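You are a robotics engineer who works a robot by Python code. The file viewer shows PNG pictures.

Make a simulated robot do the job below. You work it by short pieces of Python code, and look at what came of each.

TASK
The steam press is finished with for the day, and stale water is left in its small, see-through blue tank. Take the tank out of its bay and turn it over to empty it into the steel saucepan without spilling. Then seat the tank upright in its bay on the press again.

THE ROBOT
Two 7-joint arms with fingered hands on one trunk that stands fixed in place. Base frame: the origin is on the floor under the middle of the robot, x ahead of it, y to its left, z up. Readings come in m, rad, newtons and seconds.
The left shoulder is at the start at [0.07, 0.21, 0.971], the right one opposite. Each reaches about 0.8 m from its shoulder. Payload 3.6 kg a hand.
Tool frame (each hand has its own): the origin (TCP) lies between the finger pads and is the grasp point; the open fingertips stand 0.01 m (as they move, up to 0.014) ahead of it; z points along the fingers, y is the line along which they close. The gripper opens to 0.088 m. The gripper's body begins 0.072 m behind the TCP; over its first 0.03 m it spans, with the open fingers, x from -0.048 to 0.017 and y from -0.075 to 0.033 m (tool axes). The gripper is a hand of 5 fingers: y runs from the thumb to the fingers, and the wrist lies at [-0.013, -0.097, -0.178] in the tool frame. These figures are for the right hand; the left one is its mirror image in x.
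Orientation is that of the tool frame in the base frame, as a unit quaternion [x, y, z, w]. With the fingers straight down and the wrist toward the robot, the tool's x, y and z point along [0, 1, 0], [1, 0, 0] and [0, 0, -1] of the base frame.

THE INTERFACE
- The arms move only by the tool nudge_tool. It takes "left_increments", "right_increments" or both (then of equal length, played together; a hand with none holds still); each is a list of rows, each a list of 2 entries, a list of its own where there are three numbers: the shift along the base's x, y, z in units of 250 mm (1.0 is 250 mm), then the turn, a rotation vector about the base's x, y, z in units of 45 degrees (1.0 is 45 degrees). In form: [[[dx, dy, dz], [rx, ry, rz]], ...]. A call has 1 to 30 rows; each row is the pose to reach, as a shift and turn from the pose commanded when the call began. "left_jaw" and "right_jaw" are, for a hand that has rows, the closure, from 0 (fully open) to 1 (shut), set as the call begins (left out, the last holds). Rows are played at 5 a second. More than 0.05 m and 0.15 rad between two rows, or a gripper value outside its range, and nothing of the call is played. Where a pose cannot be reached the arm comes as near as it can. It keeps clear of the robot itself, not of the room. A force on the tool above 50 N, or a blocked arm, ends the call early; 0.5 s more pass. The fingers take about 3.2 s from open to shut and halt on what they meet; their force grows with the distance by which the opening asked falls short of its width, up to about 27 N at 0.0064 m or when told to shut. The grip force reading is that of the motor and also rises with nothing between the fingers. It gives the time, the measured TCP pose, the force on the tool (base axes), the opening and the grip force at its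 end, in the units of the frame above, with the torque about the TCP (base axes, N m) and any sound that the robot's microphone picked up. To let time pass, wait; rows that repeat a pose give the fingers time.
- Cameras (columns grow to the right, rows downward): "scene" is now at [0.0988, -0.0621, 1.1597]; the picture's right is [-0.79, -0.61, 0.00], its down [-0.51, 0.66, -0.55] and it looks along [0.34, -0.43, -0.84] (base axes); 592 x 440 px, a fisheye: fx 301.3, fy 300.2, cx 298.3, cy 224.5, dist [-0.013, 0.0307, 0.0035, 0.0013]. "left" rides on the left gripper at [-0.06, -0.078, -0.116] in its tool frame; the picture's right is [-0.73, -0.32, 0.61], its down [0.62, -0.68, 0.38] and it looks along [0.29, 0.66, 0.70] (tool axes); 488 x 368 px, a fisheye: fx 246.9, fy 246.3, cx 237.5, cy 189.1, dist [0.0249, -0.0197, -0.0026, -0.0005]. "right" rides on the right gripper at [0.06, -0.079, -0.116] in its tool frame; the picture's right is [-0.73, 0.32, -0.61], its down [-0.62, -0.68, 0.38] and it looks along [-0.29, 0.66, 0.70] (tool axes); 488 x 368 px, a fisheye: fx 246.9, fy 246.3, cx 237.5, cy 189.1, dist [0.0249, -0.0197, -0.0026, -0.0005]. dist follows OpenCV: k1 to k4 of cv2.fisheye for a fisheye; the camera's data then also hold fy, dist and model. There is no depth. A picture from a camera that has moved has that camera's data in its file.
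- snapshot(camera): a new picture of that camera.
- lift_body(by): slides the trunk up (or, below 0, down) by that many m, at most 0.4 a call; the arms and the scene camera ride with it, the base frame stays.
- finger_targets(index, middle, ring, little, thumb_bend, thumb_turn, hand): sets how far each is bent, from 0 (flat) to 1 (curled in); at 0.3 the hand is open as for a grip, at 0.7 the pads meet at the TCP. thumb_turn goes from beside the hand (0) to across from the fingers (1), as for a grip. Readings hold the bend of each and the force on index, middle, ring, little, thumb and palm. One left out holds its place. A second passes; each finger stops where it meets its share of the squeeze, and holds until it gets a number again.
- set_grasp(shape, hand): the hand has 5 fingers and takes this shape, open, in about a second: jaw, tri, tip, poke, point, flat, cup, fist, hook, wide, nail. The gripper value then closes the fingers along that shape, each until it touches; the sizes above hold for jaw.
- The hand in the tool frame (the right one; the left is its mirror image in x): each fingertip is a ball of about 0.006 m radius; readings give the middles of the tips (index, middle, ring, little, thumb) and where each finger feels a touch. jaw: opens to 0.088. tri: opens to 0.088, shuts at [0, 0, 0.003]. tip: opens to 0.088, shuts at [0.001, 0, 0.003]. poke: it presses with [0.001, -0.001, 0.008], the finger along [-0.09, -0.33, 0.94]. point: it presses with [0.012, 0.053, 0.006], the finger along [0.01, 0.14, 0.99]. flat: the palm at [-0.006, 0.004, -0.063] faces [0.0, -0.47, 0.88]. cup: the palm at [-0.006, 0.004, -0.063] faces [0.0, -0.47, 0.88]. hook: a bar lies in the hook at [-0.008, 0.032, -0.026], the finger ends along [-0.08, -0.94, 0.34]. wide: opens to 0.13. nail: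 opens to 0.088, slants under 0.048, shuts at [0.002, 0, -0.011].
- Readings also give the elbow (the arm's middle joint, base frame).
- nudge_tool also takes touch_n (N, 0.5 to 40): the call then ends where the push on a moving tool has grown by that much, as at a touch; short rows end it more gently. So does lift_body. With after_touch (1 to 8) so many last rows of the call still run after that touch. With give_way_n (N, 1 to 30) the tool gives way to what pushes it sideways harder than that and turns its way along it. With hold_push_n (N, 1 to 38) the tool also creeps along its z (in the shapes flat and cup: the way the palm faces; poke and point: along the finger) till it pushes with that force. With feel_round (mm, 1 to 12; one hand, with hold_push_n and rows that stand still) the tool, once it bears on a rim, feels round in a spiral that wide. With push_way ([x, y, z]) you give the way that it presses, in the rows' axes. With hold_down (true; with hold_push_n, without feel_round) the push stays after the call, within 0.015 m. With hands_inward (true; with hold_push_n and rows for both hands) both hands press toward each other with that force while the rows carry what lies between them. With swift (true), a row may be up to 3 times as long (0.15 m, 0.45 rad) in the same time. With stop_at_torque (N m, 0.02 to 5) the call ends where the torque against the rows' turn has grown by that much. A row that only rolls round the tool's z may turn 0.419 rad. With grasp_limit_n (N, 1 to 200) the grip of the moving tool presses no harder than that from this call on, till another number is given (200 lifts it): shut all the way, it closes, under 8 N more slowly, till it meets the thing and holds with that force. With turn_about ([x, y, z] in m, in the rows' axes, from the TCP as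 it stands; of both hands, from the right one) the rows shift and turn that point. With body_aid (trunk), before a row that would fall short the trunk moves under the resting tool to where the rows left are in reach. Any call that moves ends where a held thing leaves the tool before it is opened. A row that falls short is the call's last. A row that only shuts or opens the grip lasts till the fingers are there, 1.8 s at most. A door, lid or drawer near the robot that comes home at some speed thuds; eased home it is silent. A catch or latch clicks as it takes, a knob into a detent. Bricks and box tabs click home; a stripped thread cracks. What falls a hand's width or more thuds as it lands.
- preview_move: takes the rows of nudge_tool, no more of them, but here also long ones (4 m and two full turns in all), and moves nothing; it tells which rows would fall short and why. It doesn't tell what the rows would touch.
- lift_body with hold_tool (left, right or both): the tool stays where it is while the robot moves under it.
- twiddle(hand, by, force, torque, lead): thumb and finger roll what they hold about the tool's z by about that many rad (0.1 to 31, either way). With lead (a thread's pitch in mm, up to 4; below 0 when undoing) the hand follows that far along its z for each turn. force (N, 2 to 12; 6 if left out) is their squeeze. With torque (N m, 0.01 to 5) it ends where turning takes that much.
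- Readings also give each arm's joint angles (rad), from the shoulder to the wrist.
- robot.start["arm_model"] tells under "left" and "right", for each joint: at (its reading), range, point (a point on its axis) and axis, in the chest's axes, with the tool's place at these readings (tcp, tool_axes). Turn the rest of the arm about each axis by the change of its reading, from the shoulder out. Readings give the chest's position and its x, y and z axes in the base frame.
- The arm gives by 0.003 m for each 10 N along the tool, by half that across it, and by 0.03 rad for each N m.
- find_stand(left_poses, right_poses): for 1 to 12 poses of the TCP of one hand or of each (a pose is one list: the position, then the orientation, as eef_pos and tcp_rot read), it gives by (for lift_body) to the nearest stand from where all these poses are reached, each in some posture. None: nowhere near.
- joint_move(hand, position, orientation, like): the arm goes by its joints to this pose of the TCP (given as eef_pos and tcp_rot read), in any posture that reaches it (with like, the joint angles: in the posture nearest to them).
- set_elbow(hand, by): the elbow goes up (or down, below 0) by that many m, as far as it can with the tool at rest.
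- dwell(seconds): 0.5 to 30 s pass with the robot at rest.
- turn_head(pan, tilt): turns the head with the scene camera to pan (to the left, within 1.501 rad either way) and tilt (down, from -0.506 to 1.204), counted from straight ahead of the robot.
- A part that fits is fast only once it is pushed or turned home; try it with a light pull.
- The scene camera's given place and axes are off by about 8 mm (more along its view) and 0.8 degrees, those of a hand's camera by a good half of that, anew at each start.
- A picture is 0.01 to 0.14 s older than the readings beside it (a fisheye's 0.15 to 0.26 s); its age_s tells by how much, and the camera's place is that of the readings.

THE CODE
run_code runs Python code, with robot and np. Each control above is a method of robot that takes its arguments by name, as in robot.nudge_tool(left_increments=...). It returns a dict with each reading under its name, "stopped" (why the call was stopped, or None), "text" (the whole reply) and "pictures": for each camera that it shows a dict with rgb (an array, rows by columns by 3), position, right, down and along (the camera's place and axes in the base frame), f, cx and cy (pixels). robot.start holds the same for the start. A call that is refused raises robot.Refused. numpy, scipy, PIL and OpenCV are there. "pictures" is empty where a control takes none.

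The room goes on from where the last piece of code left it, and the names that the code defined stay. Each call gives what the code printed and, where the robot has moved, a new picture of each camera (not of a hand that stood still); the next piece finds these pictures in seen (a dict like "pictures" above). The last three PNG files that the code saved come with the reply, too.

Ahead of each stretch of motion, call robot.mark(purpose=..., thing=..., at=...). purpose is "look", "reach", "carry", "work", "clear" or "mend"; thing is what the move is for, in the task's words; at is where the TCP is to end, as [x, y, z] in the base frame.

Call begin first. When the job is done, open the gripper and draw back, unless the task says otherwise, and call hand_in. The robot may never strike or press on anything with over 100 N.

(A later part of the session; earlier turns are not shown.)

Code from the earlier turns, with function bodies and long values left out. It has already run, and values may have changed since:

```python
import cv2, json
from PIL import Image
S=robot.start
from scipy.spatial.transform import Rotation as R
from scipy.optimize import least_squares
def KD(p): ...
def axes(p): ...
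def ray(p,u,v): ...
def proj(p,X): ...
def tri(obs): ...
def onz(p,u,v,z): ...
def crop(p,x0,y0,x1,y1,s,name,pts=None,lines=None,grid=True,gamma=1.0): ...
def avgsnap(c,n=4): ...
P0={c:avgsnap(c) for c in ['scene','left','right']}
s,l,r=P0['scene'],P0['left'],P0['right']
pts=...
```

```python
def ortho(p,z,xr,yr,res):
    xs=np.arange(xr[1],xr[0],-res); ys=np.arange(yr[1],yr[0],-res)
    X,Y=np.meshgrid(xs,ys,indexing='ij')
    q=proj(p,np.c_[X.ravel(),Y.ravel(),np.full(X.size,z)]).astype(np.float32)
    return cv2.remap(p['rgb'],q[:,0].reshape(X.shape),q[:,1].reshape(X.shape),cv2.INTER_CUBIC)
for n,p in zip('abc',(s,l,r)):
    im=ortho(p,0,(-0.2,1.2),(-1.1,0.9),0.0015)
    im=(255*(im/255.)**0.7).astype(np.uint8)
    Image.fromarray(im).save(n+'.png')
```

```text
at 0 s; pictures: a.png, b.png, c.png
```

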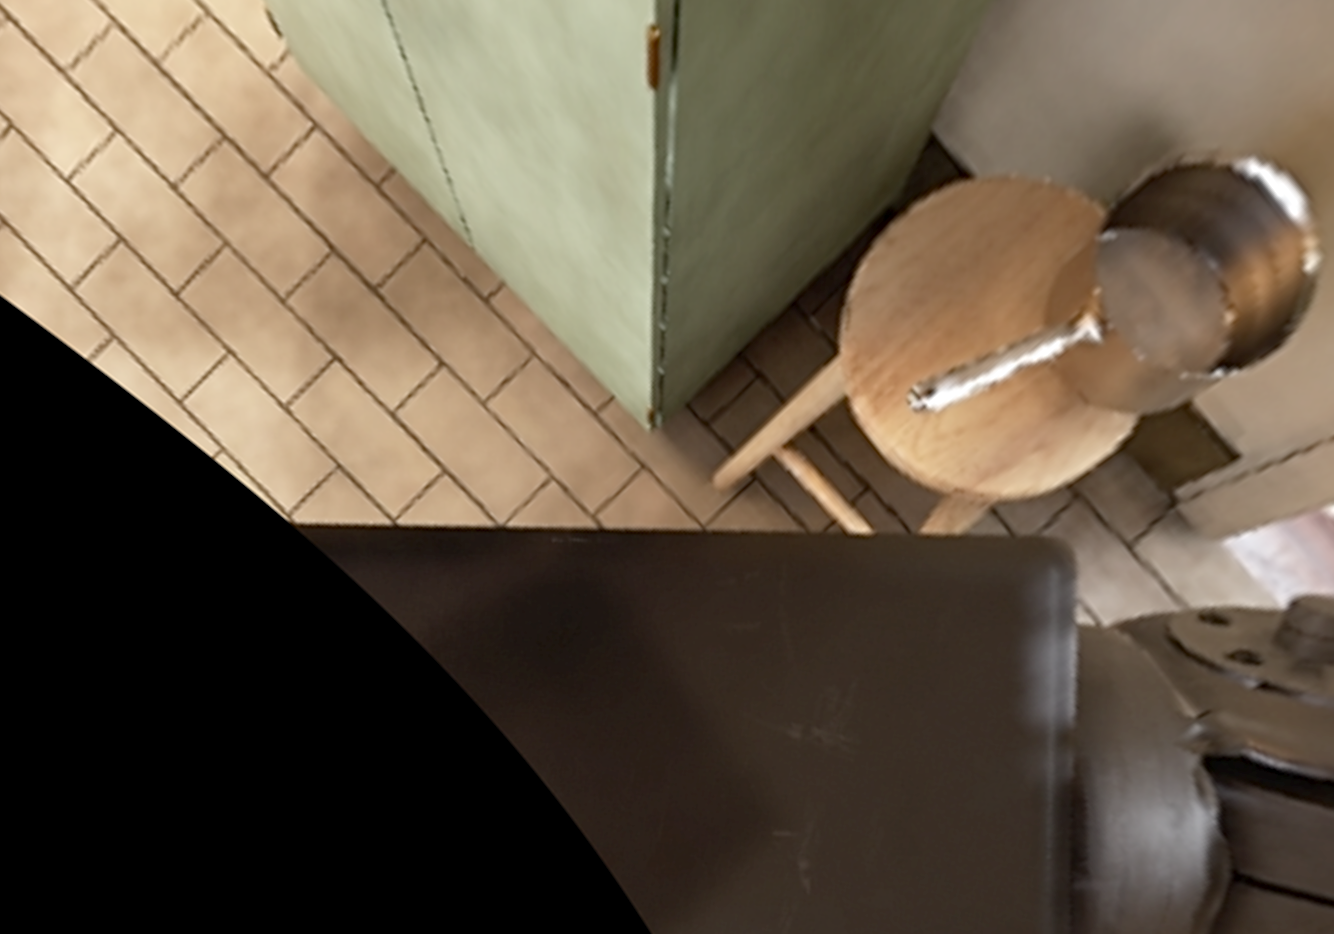

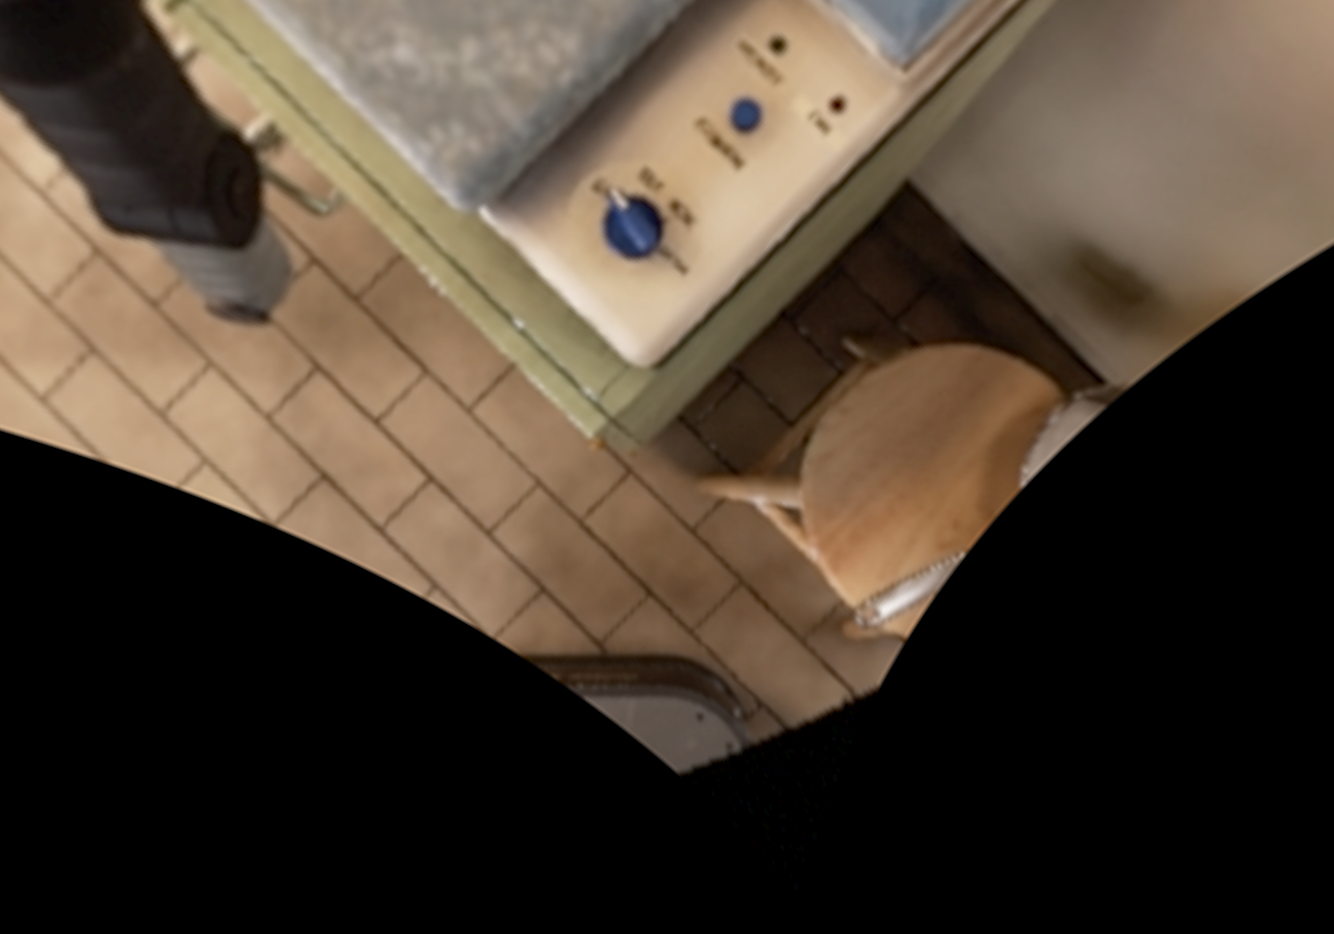

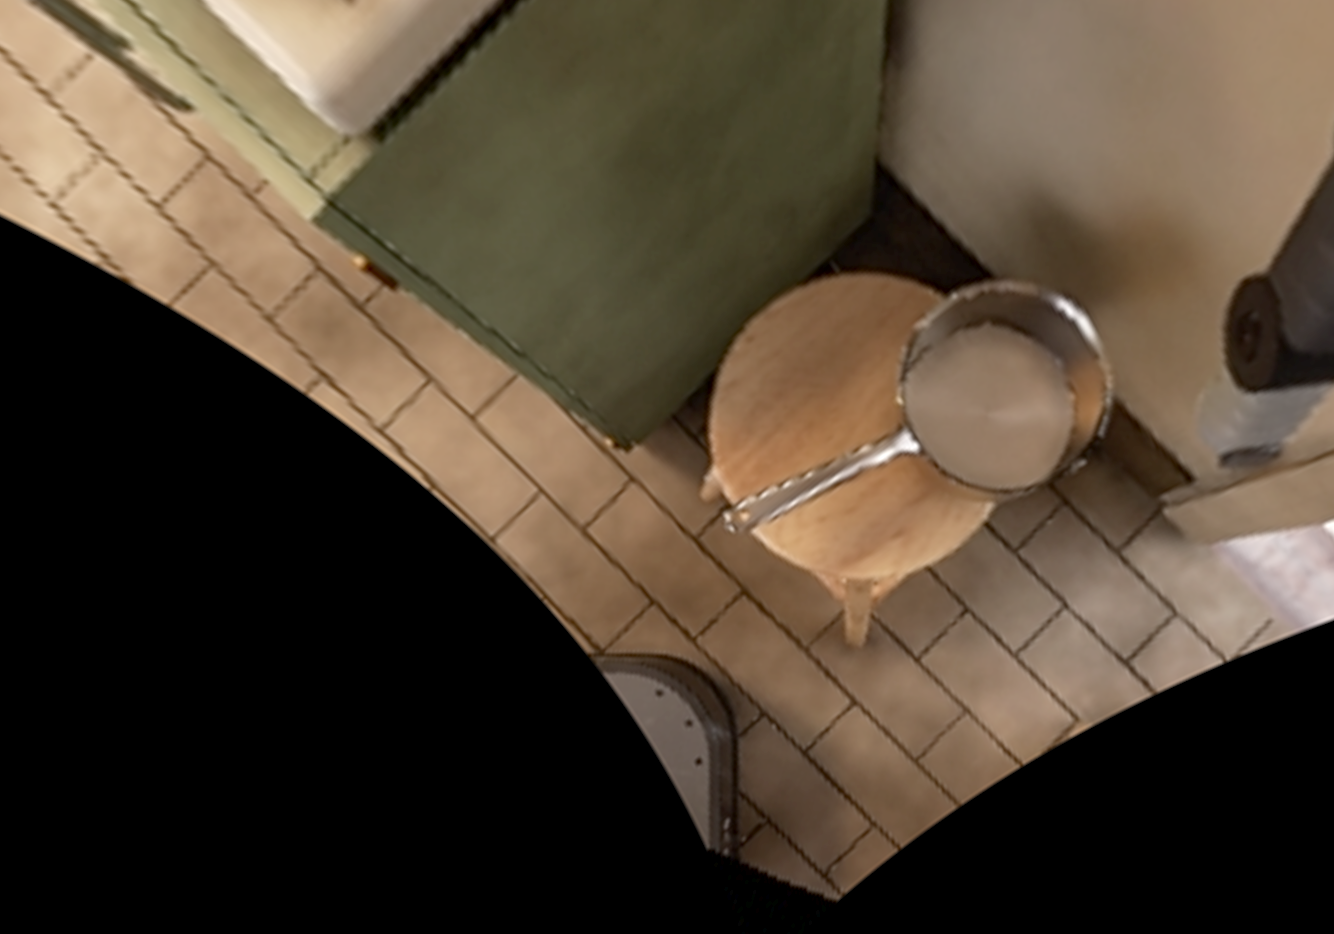

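```python
cams=[s,l,r]
def o2p(p,c): return proj(p,[1.2-c[1]*.0015,0.9-c[0]*.0015,0])[0]
fl=[[(642,466),(627,475),(629,481)],[(552,480),(537,487),(540,493)],[(485,401),(472,409),(474,417)],[(440,364),(426,373),(429,381)],
[(395,411),(381,421),(384,427)],[(330,253),(314,263),(317,269)],[(1131,545),None,(1121,551)],[(443,474),(429,481),None],[None,(741,584),(740,594)],
[None,(695,630),(696,638)],[None,(695,527),(697,537)],[(223,141),None,(208,157)],[(176,186),None,(161,203)],[(120,240),(95,253),None],[(229,354),(209,366),None]]
flo=[[None if c is None else o2p(p,c) for p,c in zip(cams,f)] for f in fl]
pts['htip']=[(265.5,248.5),(476.5,292.5),(55.5,249.5)]
pts['hroot']=[(284.5,198),None,(115.5,263.5)]
names=list(pts)
def adj(p,d):
    q=dict(p);A=R.from_rotvec(d[3:]).as_matrix()@axes(p);q['position']=p['position']+d[:3];q['right'],q['down'],q['along']=A.T;return q
X0=[tri([(c,*q) for c,q in zip(cams,pts[k]) if q is not None])[0] for k in names]
F0=[[onz(c,*q,0)[:2] for c,q in zip(cams,f) if q is not None][0] for f in flo]
def res(x):
    cs=[adj(p,x[6*i:6*i+6]) for i,p in enumerate(cams)];e=[]
    for i in range(3):
        k=1 if i==0 else .55
        e+=list(x[6*i:6*i+3]/(.006*k))+list(x[6*i+3:6*i+6]/(np.radians(.6)*k))
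    X=x[18:18+3*len(names)].reshape(-1,3);F=x[18+3*len(names):].reshape(-1,2)
    for k,Xi in zip(names,X):
        sg=.4 if k in('ready','on','power') else 1.2
        for c,q in zip(cs,pts[k]):
            if q is not None:e+=list((proj(c,Xi)[0]-q)/sg)
    for f,Fi in zip(flo,F):
        for c,q in zip(cs,f):
            if q is not None:e+=list((proj(c,[*Fi,0])[0]-q)/.5)
    return np.array(e)
o=least_squares(res,np.r_[np.zeros(18),np.ravel(X0),np.ravel(F0)],loss='soft_l1')
print(o.cost,o.x[:18].reshape(3,6).round(4))
C=[adj(p,o.x[6*i:6*i+6]) for i,p in enumerate(cams)]
XP=dict(zip(names,o.x[18:18+3*len(names)].reshape(-1,3)))
for k in XP:print(k,XP[k].round(4))
rimS=[(262,172),(265,184),(277,192),(298,194),(313,188.5),(319,182),(323,170),(319,160),(309,153),(291,148),(276,152),(266,161)]
rimR=[(117,265),(119,252),(126,243),(135,238),(148,237),(160,241),(170,251),(175,265),(173,281),(164,293),(150,297.5),(136,295),(124,286),(119,277)]
def circfit(obs,x0):
    def f(x): return [np.linalg.norm(onz(c,*q,x[2])[:2]-x[:2])-x[3] for c,qs in obs for q in qs]
    o=least_squares(f,x0);return o.x.round(4),np.abs(o.fun).max()
print('pan',circfit([(C[0],rimS),(C[2],rimR)],[.45,-.5,.55,.08]))
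print('stool',circfit([(C[0],[(219,222),(224,203),(240,187),(258,180),(319,218),(312,243),(296,257),(270,264),(240,257),(224,241)]),(C[2],[(60,250),(64,228),(80,211),(100,205.5),(122,211),(142,231),(110,299.5),(85,293),(67,277)])],[.45,-.4,.45,.15]))
```

```text
14.131730930917001 [[-0.0044  0.0005  0.0048  0.0078  0.0049  0.0148]
 [ 0.0009 -0.0004 -0.001  -0.0022  0.002  -0.0046]
 [ 0.0002  0.0003 -0.0004 -0.001  -0.0082  0.0011]]
ready [ 0.7147 -0.1672  0.8126]
on [ 0.6836 -0.1992  0.8118]
power [ 0.6771 -0.1498  0.8148]
tFL [ 0.7559 -0.1775  0.8812]
tFR [ 0.7027 -0.2335  0.8781]
tBR [ 0.7818 -0.3128  0.8823]
tBL [ 0.8388 -0.2577  0.8817]
fFL [ 0.759  -0.1647  0.823 ]
fFR [ 0.6931 -0.2324  0.8195]
fBR [ 0.781  -0.3233  0.8245]
cabBR [ 0.8464 -0.4018  0.7683]
cabFR [ 0.5067 -0.0682  0.766 ]
htip [ 0.361  -0.272   0.5446]
hroot [ 0.4354 -0.4244  0.5216]
pan (array([ 0.475 , -0.5024,  0.5407,  0.0879]), np.float64(0.0061191740183208915))
stool (array([ 0.4656, -0.3848,  0.4458,  0.1471]), np.float64(0.004480406369074763))
at 0 s; pictures: none, as the robot has not moved
```

```python
AM=S['arm_model']['right']
q_at=np.array(AM['at']);RNG=np.array(AM['range']);PT=np.array(AM['point']);AX=np.array(AM['axis']);AX/=np.linalg.norm(AX,axis=1)[:,None]
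T0=np.array(AM['tcp']);R0=R.from_matrix(np.array(AM['tool_axes']).T).as_matrix()
def rot(a,t):
    K=np.array([[0,-a[2],a[1]],[a[2],0,-a[0]],[-a[1],a[0],0]]);return np.eye(3)+np.sin(t)*K+(1-np.cos(t))*K@K
def fk(q,h=0.9705,full=False):
    Rm=np.eye(3);t=np.array([0.0014,-0.0015,h]);ps=[];as_=[]
    for i in range(7):
        ps.append(Rm@PT[i]+t);as_.append(Rm@AX[i])
        Ri=rot(AX[i],q[i]-q_at[i]);t=t+Rm@(PT[i]-Ri@PT[i]);Rm=Rm@Ri
    p=Rm@T0+t;Ro=Rm@R0
    return (p,Ro,np.array(ps),np.array(as_)) if full else (p,Ro)
def ik(p,Ro,q0,h=0.9705,m=0.03,it=60,cen=0.0):
    q=np.array(q0,float);lo=RNG[:,0]+m;hi=RNG[:,1]-m;mid=RNG.mean(1);half=(RNG[:,1]-RNG[:,0])/2
    for k in range(it):
        pp,RR,ps,as_=fk(q,h,True)
        e=np.r_[p-pp,0.3*R.from_matrix(Ro@RR.T).as_rotvec()]
        if np.linalg.norm(e)<2e-4 and (cen==0 or k>it//2):break
        J=np.r_[np.cross(as_,pp-ps).T,0.3*as_.T]
        free=np.ones(7)
        for _ in range(3):
            Jf=J*free;Ji=Jf.T@np.linalg.inv(Jf@Jf.T+2e-4*np.eye(6));dq=Ji@e
            if cen and k<=it//2-3:
                g=-cen*((q-mid)/half)**5*free;dq+=g-Ji@(Jf@g)
            bad=((q<=lo)&(dq<0))|((q>=hi)&(dq>0))
            if not bad.any():break
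            free[bad]=0
        n=np.abs(dq).max()
        if n>.4:dq*=.4/n
        q=np.clip(q+dq,lo,hi)
    return q,np.linalg.norm(e)
print(fk(q_at),S['right_eef_pos'])
print(R0.T@(PT[5]-T0),R0.T@AX[6],np.linalg.norm(PT[3]-PT[1]),np.linalg.norm(PT[5]-PT[3]))
yaw=np.radians(-44.5);U=np.array([np.cos(yaw),np.sin(yaw),0]);V=np.array([-U[1],U[0],0]);Z=np.array([0,0,1.])
TC=np.array([.770,-.245,.881])
def gR(phi,sg=1,long=False):
    a,b=(U,V) if not long else (-V,U)
    z=np.cos(np.radians(phi))*a-np.sin(np.radians(phi))*Z;y=sg*b;return np.array([np.cross(y,z),y,z]).T
rng=np.random.default_rng(0)
import time;t0=time.time()
for long in (False,True):
  for sg in (1,-1):
    for phi in (10,30,45,60,75,90,110,130):
        out=[]
        for h in (.85,.97,1.1,1.25):
            best=None
            for k in range(5):
                q,e=ik(TC-.025*Z,gR(phi,sg,long),q_at if k==0 else rng.uniform(*RNG.T),h,it=40)
                if e<1e-3:best=q;break
            out.append(best is not None)
        print(long,sg,phi,out)
print(time.time()-t0)
```

```text
(array([ 0.3601, -0.4234,  1.1058]), array([[-0.00119819,  0.9999964 ,  0.00240089],
       [ 0.99999816,  0.00120179, -0.00149855],
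       [-0.00150143,  0.00239909, -0.999996  ]])) [0.3621, -0.4263, 1.1026]
[-0.01255005 -0.09688847 -0.17781431] [7.35937968e-05 6.01790302e-01 7.98654135e-01] 0.30814913597152926 0.2926946702623743
False 1 10 [False, True, True, False]
False 1 30 [True, True, True, False]
False 1 45 [True, True, True, False]
False 1 60 [False, True, True, False]
False 1 75 [False, False, False, False]
False 1 90 [False, False, False, False]
False 1 110 [False, False, False, False]
False 1 130 [False, False, False, False]
False -1 10 [False, False, False, False]
False -1 30 [False, False, False, False]
False -1 45 [False, False, False, False]
False -1 60 [False, False, False, False]
False -1 75 [False, False, False, False]
False -1 90 [False, False, False, False]
False -1 110 [False, False, False, False]
False -1 130 [False, False, False, False]
True 1 10 [False, False, False, False]
True 1 30 [False, False, False, False]
True 1 45 [False, False, False, False]
True 1 60 [False, False, False, False]
True 1 75 [False, False, False, False]
True 1 90 [False, False, False, False]
True 1 110 [False, True, True, False]
True 1 130 [True, True, True, False]
True -1 10 [False, False, False, False]
True -1 30 [False, False, False, False]
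True -1 45 [False, False, False, False]
True -1 60 [False, False, False, False]
True -1 75 [False, False, False, False]
True -1 90 [False, False, False, False]
True -1 110 [False, False, False, False]
True -1 130 [False, False, False, False]
5.309741973876953
at 0 s; pictures: none, as the robot has not moved
```

```python
robot.mark(purpose='look',thing='blue tank',at=S['right_eef_pos'])
o=robot.turn_head(pan=-0.58,tilt=0.55)
s1=avgsnap('scene')
print({a:b for a,b in s1.items() if a!='rgb'})
q=proj(s1,[TC,S['right_eef_pos']]).astype(int);print(q)
crop(s1,q[0,0]-120,q[0,1]-130,q[0,0]+60,q[0,1]+110,5,'a.png')
crop(s1,q[1,0]-70,max(0,q[1,1]-90),q[1,0]+90,q[1,1]+30,8,'b.png',gamma=.6)
crop(r,170,110,420,330,5,'c.png',gamma=.6)
```

```text
{'position': array([ 0.1347, -0.0564,  1.1988]), 'right': array([-5.486e-01, -8.361e-01, -5.000e-04]), 'down': array([-0.4382,  0.2881, -0.8515]), 'along': array([ 0.7121, -0.4669, -0.5244]), 'f': 301.3, 'cx': 298.3, 'cy': 224.5, 'fy': 300.2, 'dist': array([-0.013 ,  0.0307,  0.0035,  0.0013]), 'model': 'fisheye', 'age_s': 0.204}
[[219 198]
 [429 136]]
at 1 s; pictures: scene, a.png, b.png, c.png
```

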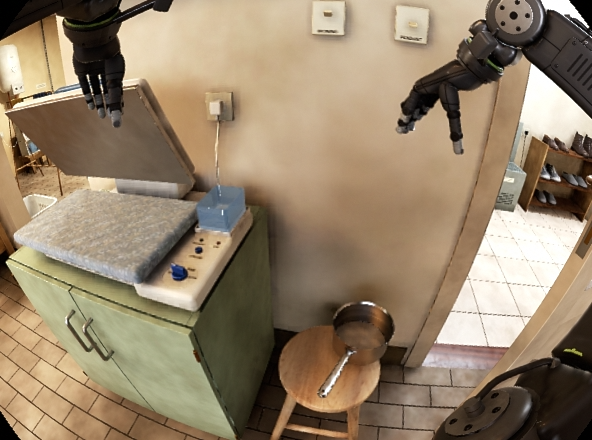

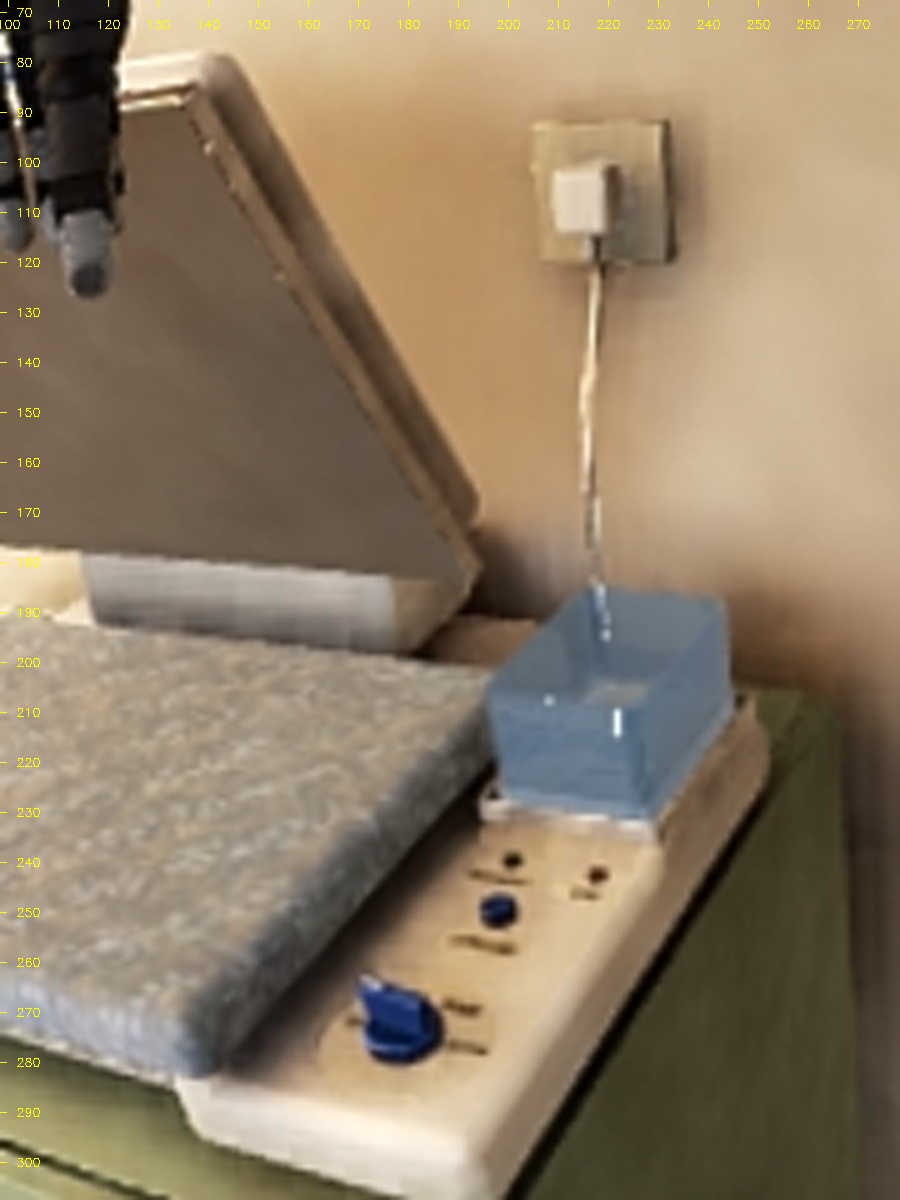

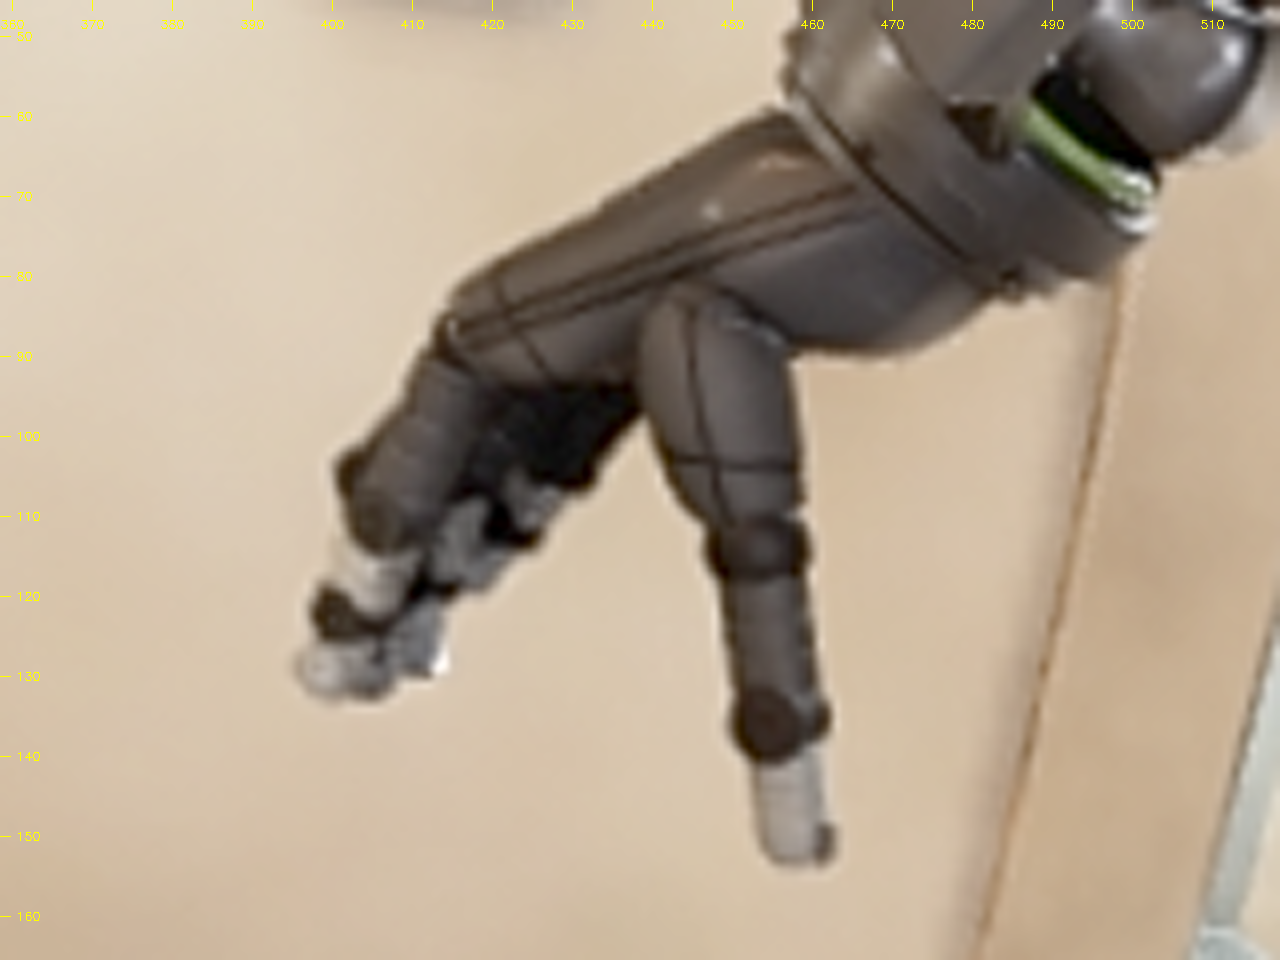

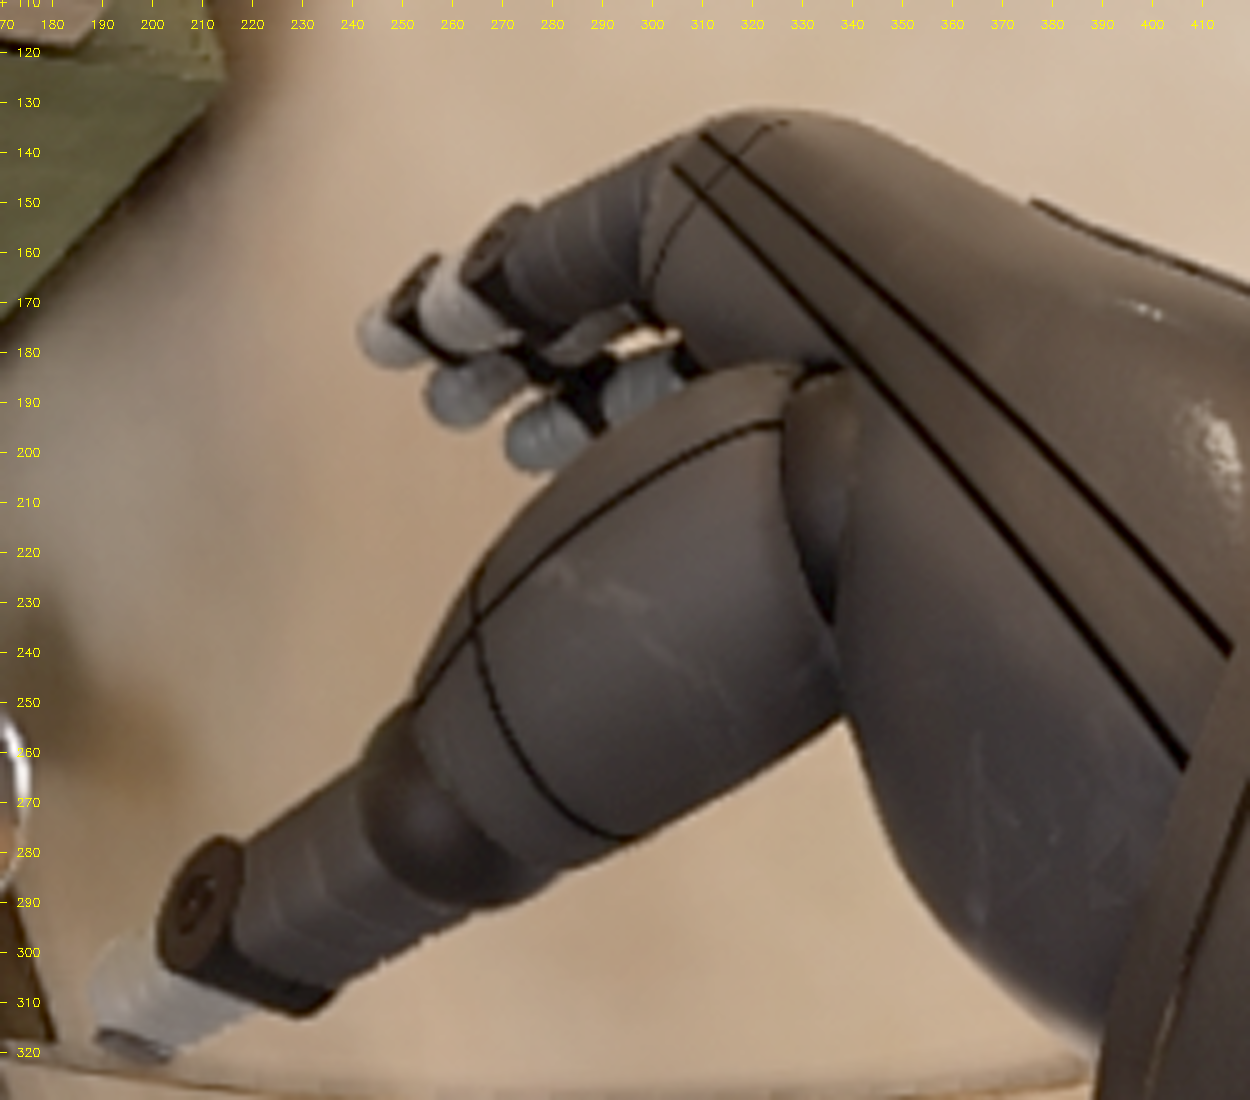

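```python
DM={}
for n,p,c in zip(('scene','left','right'),cams,C):
    DM[n]=(axes(p).T@(c['position']-p['position']),np.linalg.inv(axes(p))@axes(c))
def cal(p,n):
    q=dict(p);A=axes(p);q['position']=p['position']+A@DM[n][0];q['right'],q['down'],q['along']=(A@DM[n][1]).T;return q
s1c=cal(s1,'scene')
Rr=R.from_quat(S['right_tcp_rot']).as_matrix();pr=np.array(S['right_eef_pos'])
for k,a,b in [('ttip',(457.5,149),(197,310)),('tIP',(456,135.5),(218,295)),('tMCP',(453,114),(262,271)),('tbase',(447,90),(320,215)),('itip',(399,129),(247.5,176.5)),('iDIP',(402,121),(257,171)),('iPIP',(406,107),(273,164)),('iMCP',(418,90),(308,155))]:
    X,e=tri([(s1c,*a),(C[2],*b)]);print(k,(Rr.T@(X-pr)).round(4),e)
print(proj(C[2],pr+np.array(S['right_fingertips'])@Rr.T).round(1),proj(s1c,pr+np.array(S['right_fingertips'])@Rr.T).round(1))
def tf(X): return np.array([(X-TC)@U,(X-TC)@V,X[2]]).round(4)
for k,ob in {'boardFR':[(s1c,137,275),(C[1],313,261),(C[2],62,50),(C[0],57,189)],
 'lidTR':[(s1c,136.5,88.5),(C[1],204,86),(C[0],16,18)],
 'lidBR':[(s1c,191,185),(C[1],327,117),(C[0],86,79),(C[2],176,49)],
 'knob':[(s1c,178,268),(C[1],356,241),(C[2],81,73)],
 'ready':[(s1c,201,239.5),(C[1],359.6,179.3),(C[2],130,79.7)],
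 'socket':[(s1c,232,120),(C[2],269,44)],
 'switch':[(s1c,344,34),(C[2],418,77)],
 }.items():
    X,e=tri(ob);print(k,X,tf(X),e)
def box(c,L,W,z0,z1,yaw):
    u=np.array([np.cos(yaw),np.sin(yaw),0]);v=np.array([-u[1],u[0],0]);ls=[]
    cs=[np.array([c[0],c[1],0])+a*L/2*u+b*W/2*v for a,b in((-1,1),(-1,-1),(1,-1),(1,1))]
    for i in range(4):
        for z in(z0,z1):ls.append((cs[i]+z*Z,cs[(i+1)%4]+z*Z))
        ls.append((cs[i]+z0*Z,cs[i]+z1*Z))
    return ls
for z in (.835,.845): print(z,tf(onz(C[1],339,128,z)),tf(onz(C[1],332,190,z)),tf(onz(s1c,165,233,z)),tf(onz(C[2],130,60,z)))
B=box(TC,.113,.078,.812,.881,yaw)
crop(s1c,185,175,260,250,14,'a.png',lines=B)
crop(s1c,185,175,260,250,14,'b.png')
crop(C[1],325,85,415,175,12,'c.png',lines=B)
```

```text
ttip [ 0.0032 -0.0505  0.0022] [0.0001, 0.0001]
tIP [ 0.0044 -0.0439 -0.0151] [0.0007, 0.0007]
tMCP [ 0.0049 -0.0348 -0.0422] [0.0003, 0.0003]
tbase [ 0.011  -0.0233 -0.0729] [0.0011, 0.0011]
itip [0.0086 0.0503 0.0017] [0.0002, 0.0002]
iDIP [ 0.01    0.0454 -0.0123] [0.0001, 0.0001]
iPIP [ 0.0127  0.0371 -0.034 ] [0.002, 0.002]
iMCP [ 0.0129  0.0203 -0.0633] [0.0007, 0.0007]
[[251.3 180.1]
 [263.1 191.9]
 [277.9 201.7]
 [304.2 206.3]
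 [203.6 312.8]] [[401.2 128.7]
 [406.3 129. ]
 [411.7 126.8]
 [418.8 117. ]
 [459.  147.8]]
boardFR [ 0.6299 -0.0049  0.8324] [-0.2682  0.0731  0.8324] [0.0037, 0.0024, 0.0028, 0.0027]
lidTR [ 0.729  -0.0942  1.144 ] [-0.1349  0.0788  1.144 ] [0.0248, 0.0146, 0.0376]
lidBR [ 0.8139 -0.1919  0.9053] [-0.0059  0.0686  0.9053] [0.0097, 0.0028, 0.0054, 0.0085]
knob [ 0.6179 -0.0893  0.8271] [-0.2176  0.0044  0.8271] [0.0028, 0.0019, 0.0015]
ready [ 0.716  -0.166   0.8112] [-0.0939  0.0185  0.8112] [0.0019, 0.0016, 0.0004]
socket [ 0.9457 -0.3525  1.0221] [0.2007 0.0465 1.0221] [0.0006, 0.0006]
switch [ 0.7146 -0.5583  1.2615] [ 0.1801 -0.2623  1.2615] [0.0003, 0.0003]
0.835 [0.0168 0.0665 0.835 ] [-0.1272  0.0631  0.835 ] [-0.122   0.1005  0.835 ] [-0.0997  0.0637  0.835 ]
0.845 [0.0094 0.0625 0.845 ] [-0.1312  0.0593  0.845 ] [-0.1347  0.0892  0.845 ] [-0.1039  0.0509  0.845 ]
at 1 s; pictures: a.png, b.png, c.png
```

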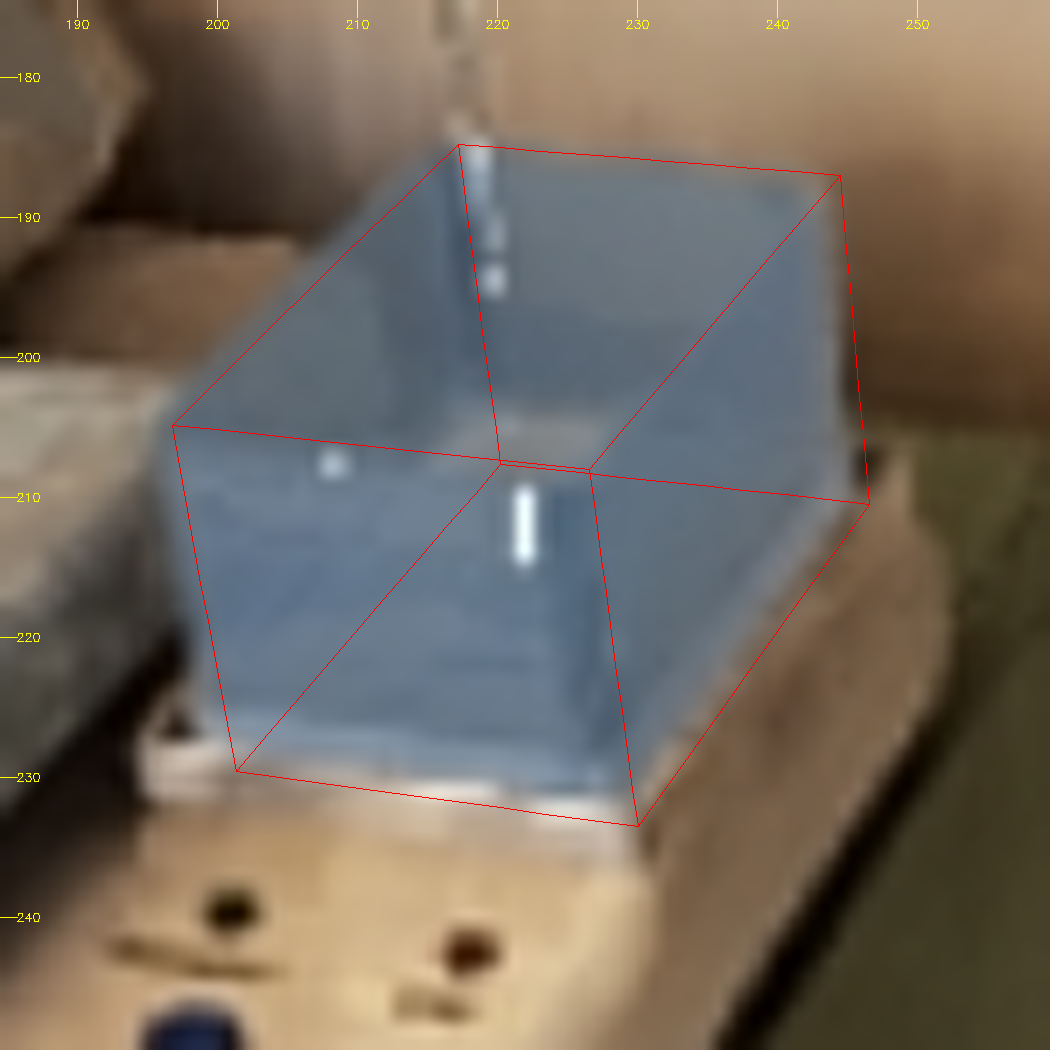

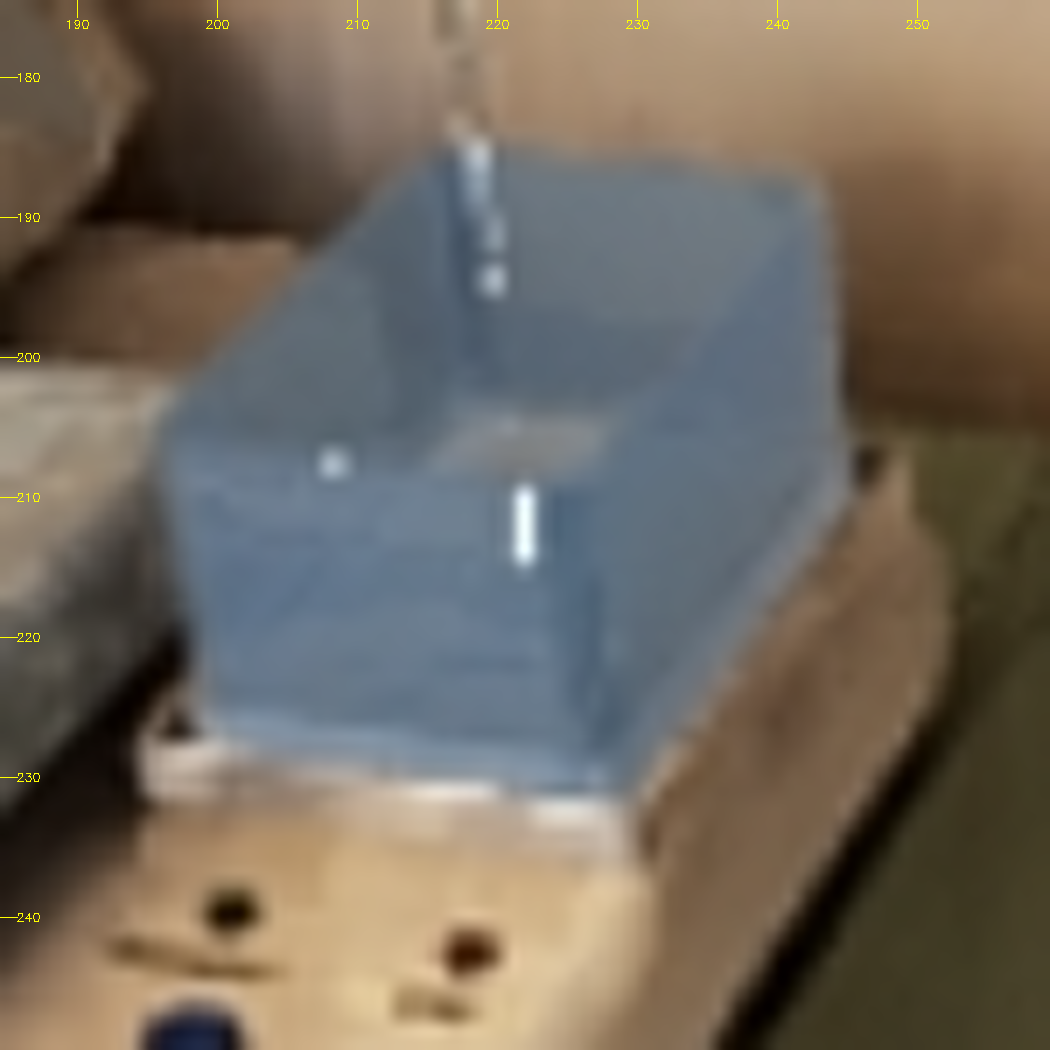

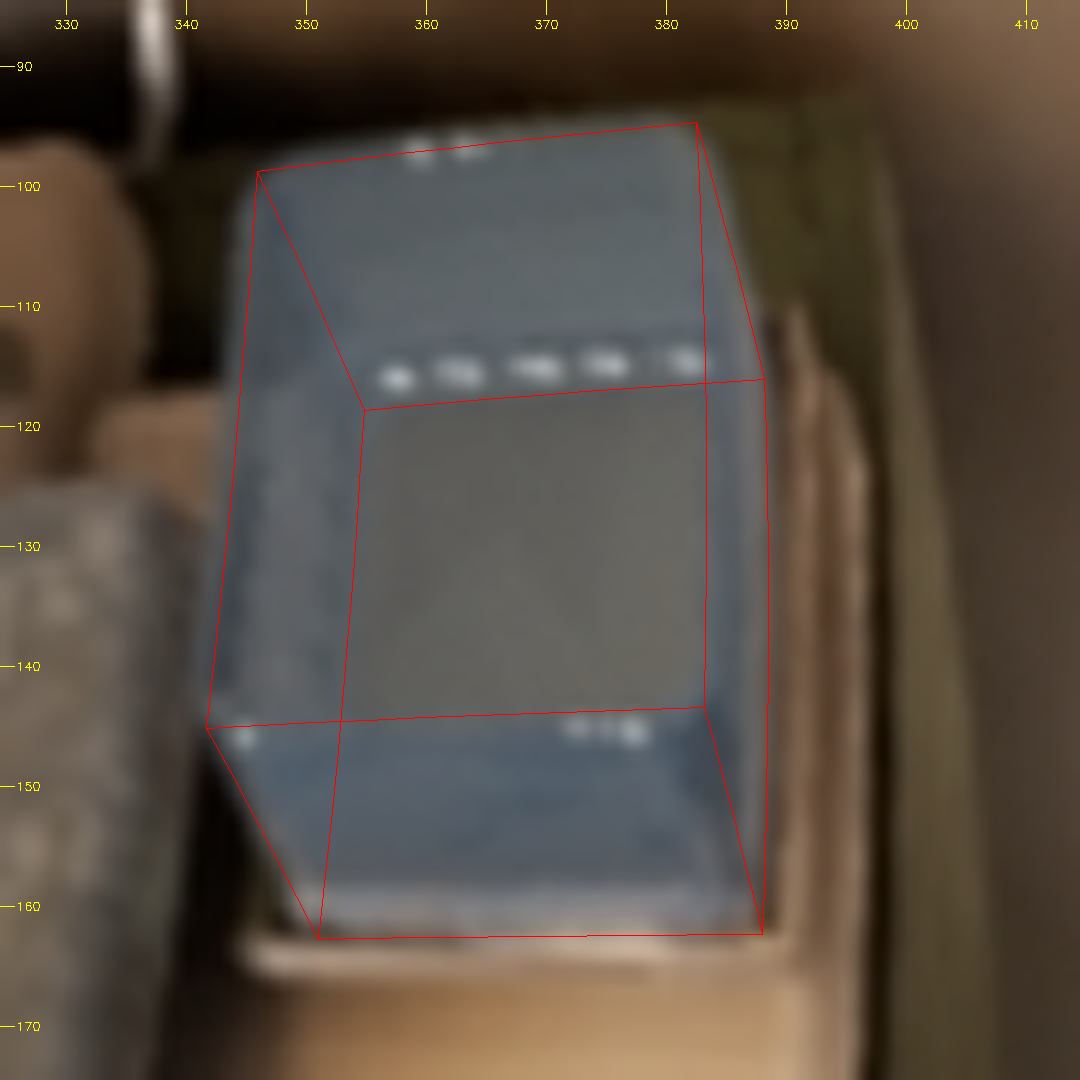

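```python
Rl=R.from_quat(S['left_tcp_rot']).as_matrix();pl=np.array(S['left_eef_pos'])
tipsL=pl+np.array(S['left_fingertips'])@Rl.T;tipsR=pr+np.array(S['right_fingertips'])@Rr.T
crop(C[2],140,0,230,80,12,'a.png',gamma=.7)
crop(C[1],170,150,300,335,6,'b.png',gamma=.6,pts=tipsL)
crop(s1c,60,60,210,200,7,'c.png',gamma=.7,pts=tipsL)
print(onz(C[0],553,267,0),onz(C[0],345,209,0))
```

```text
[-0.6916819  -1.29284065  0.        ] [ 0.44142621 -0.8507619   0.        ]
at 1 s; pictures: a.png, b.png, c.png
```

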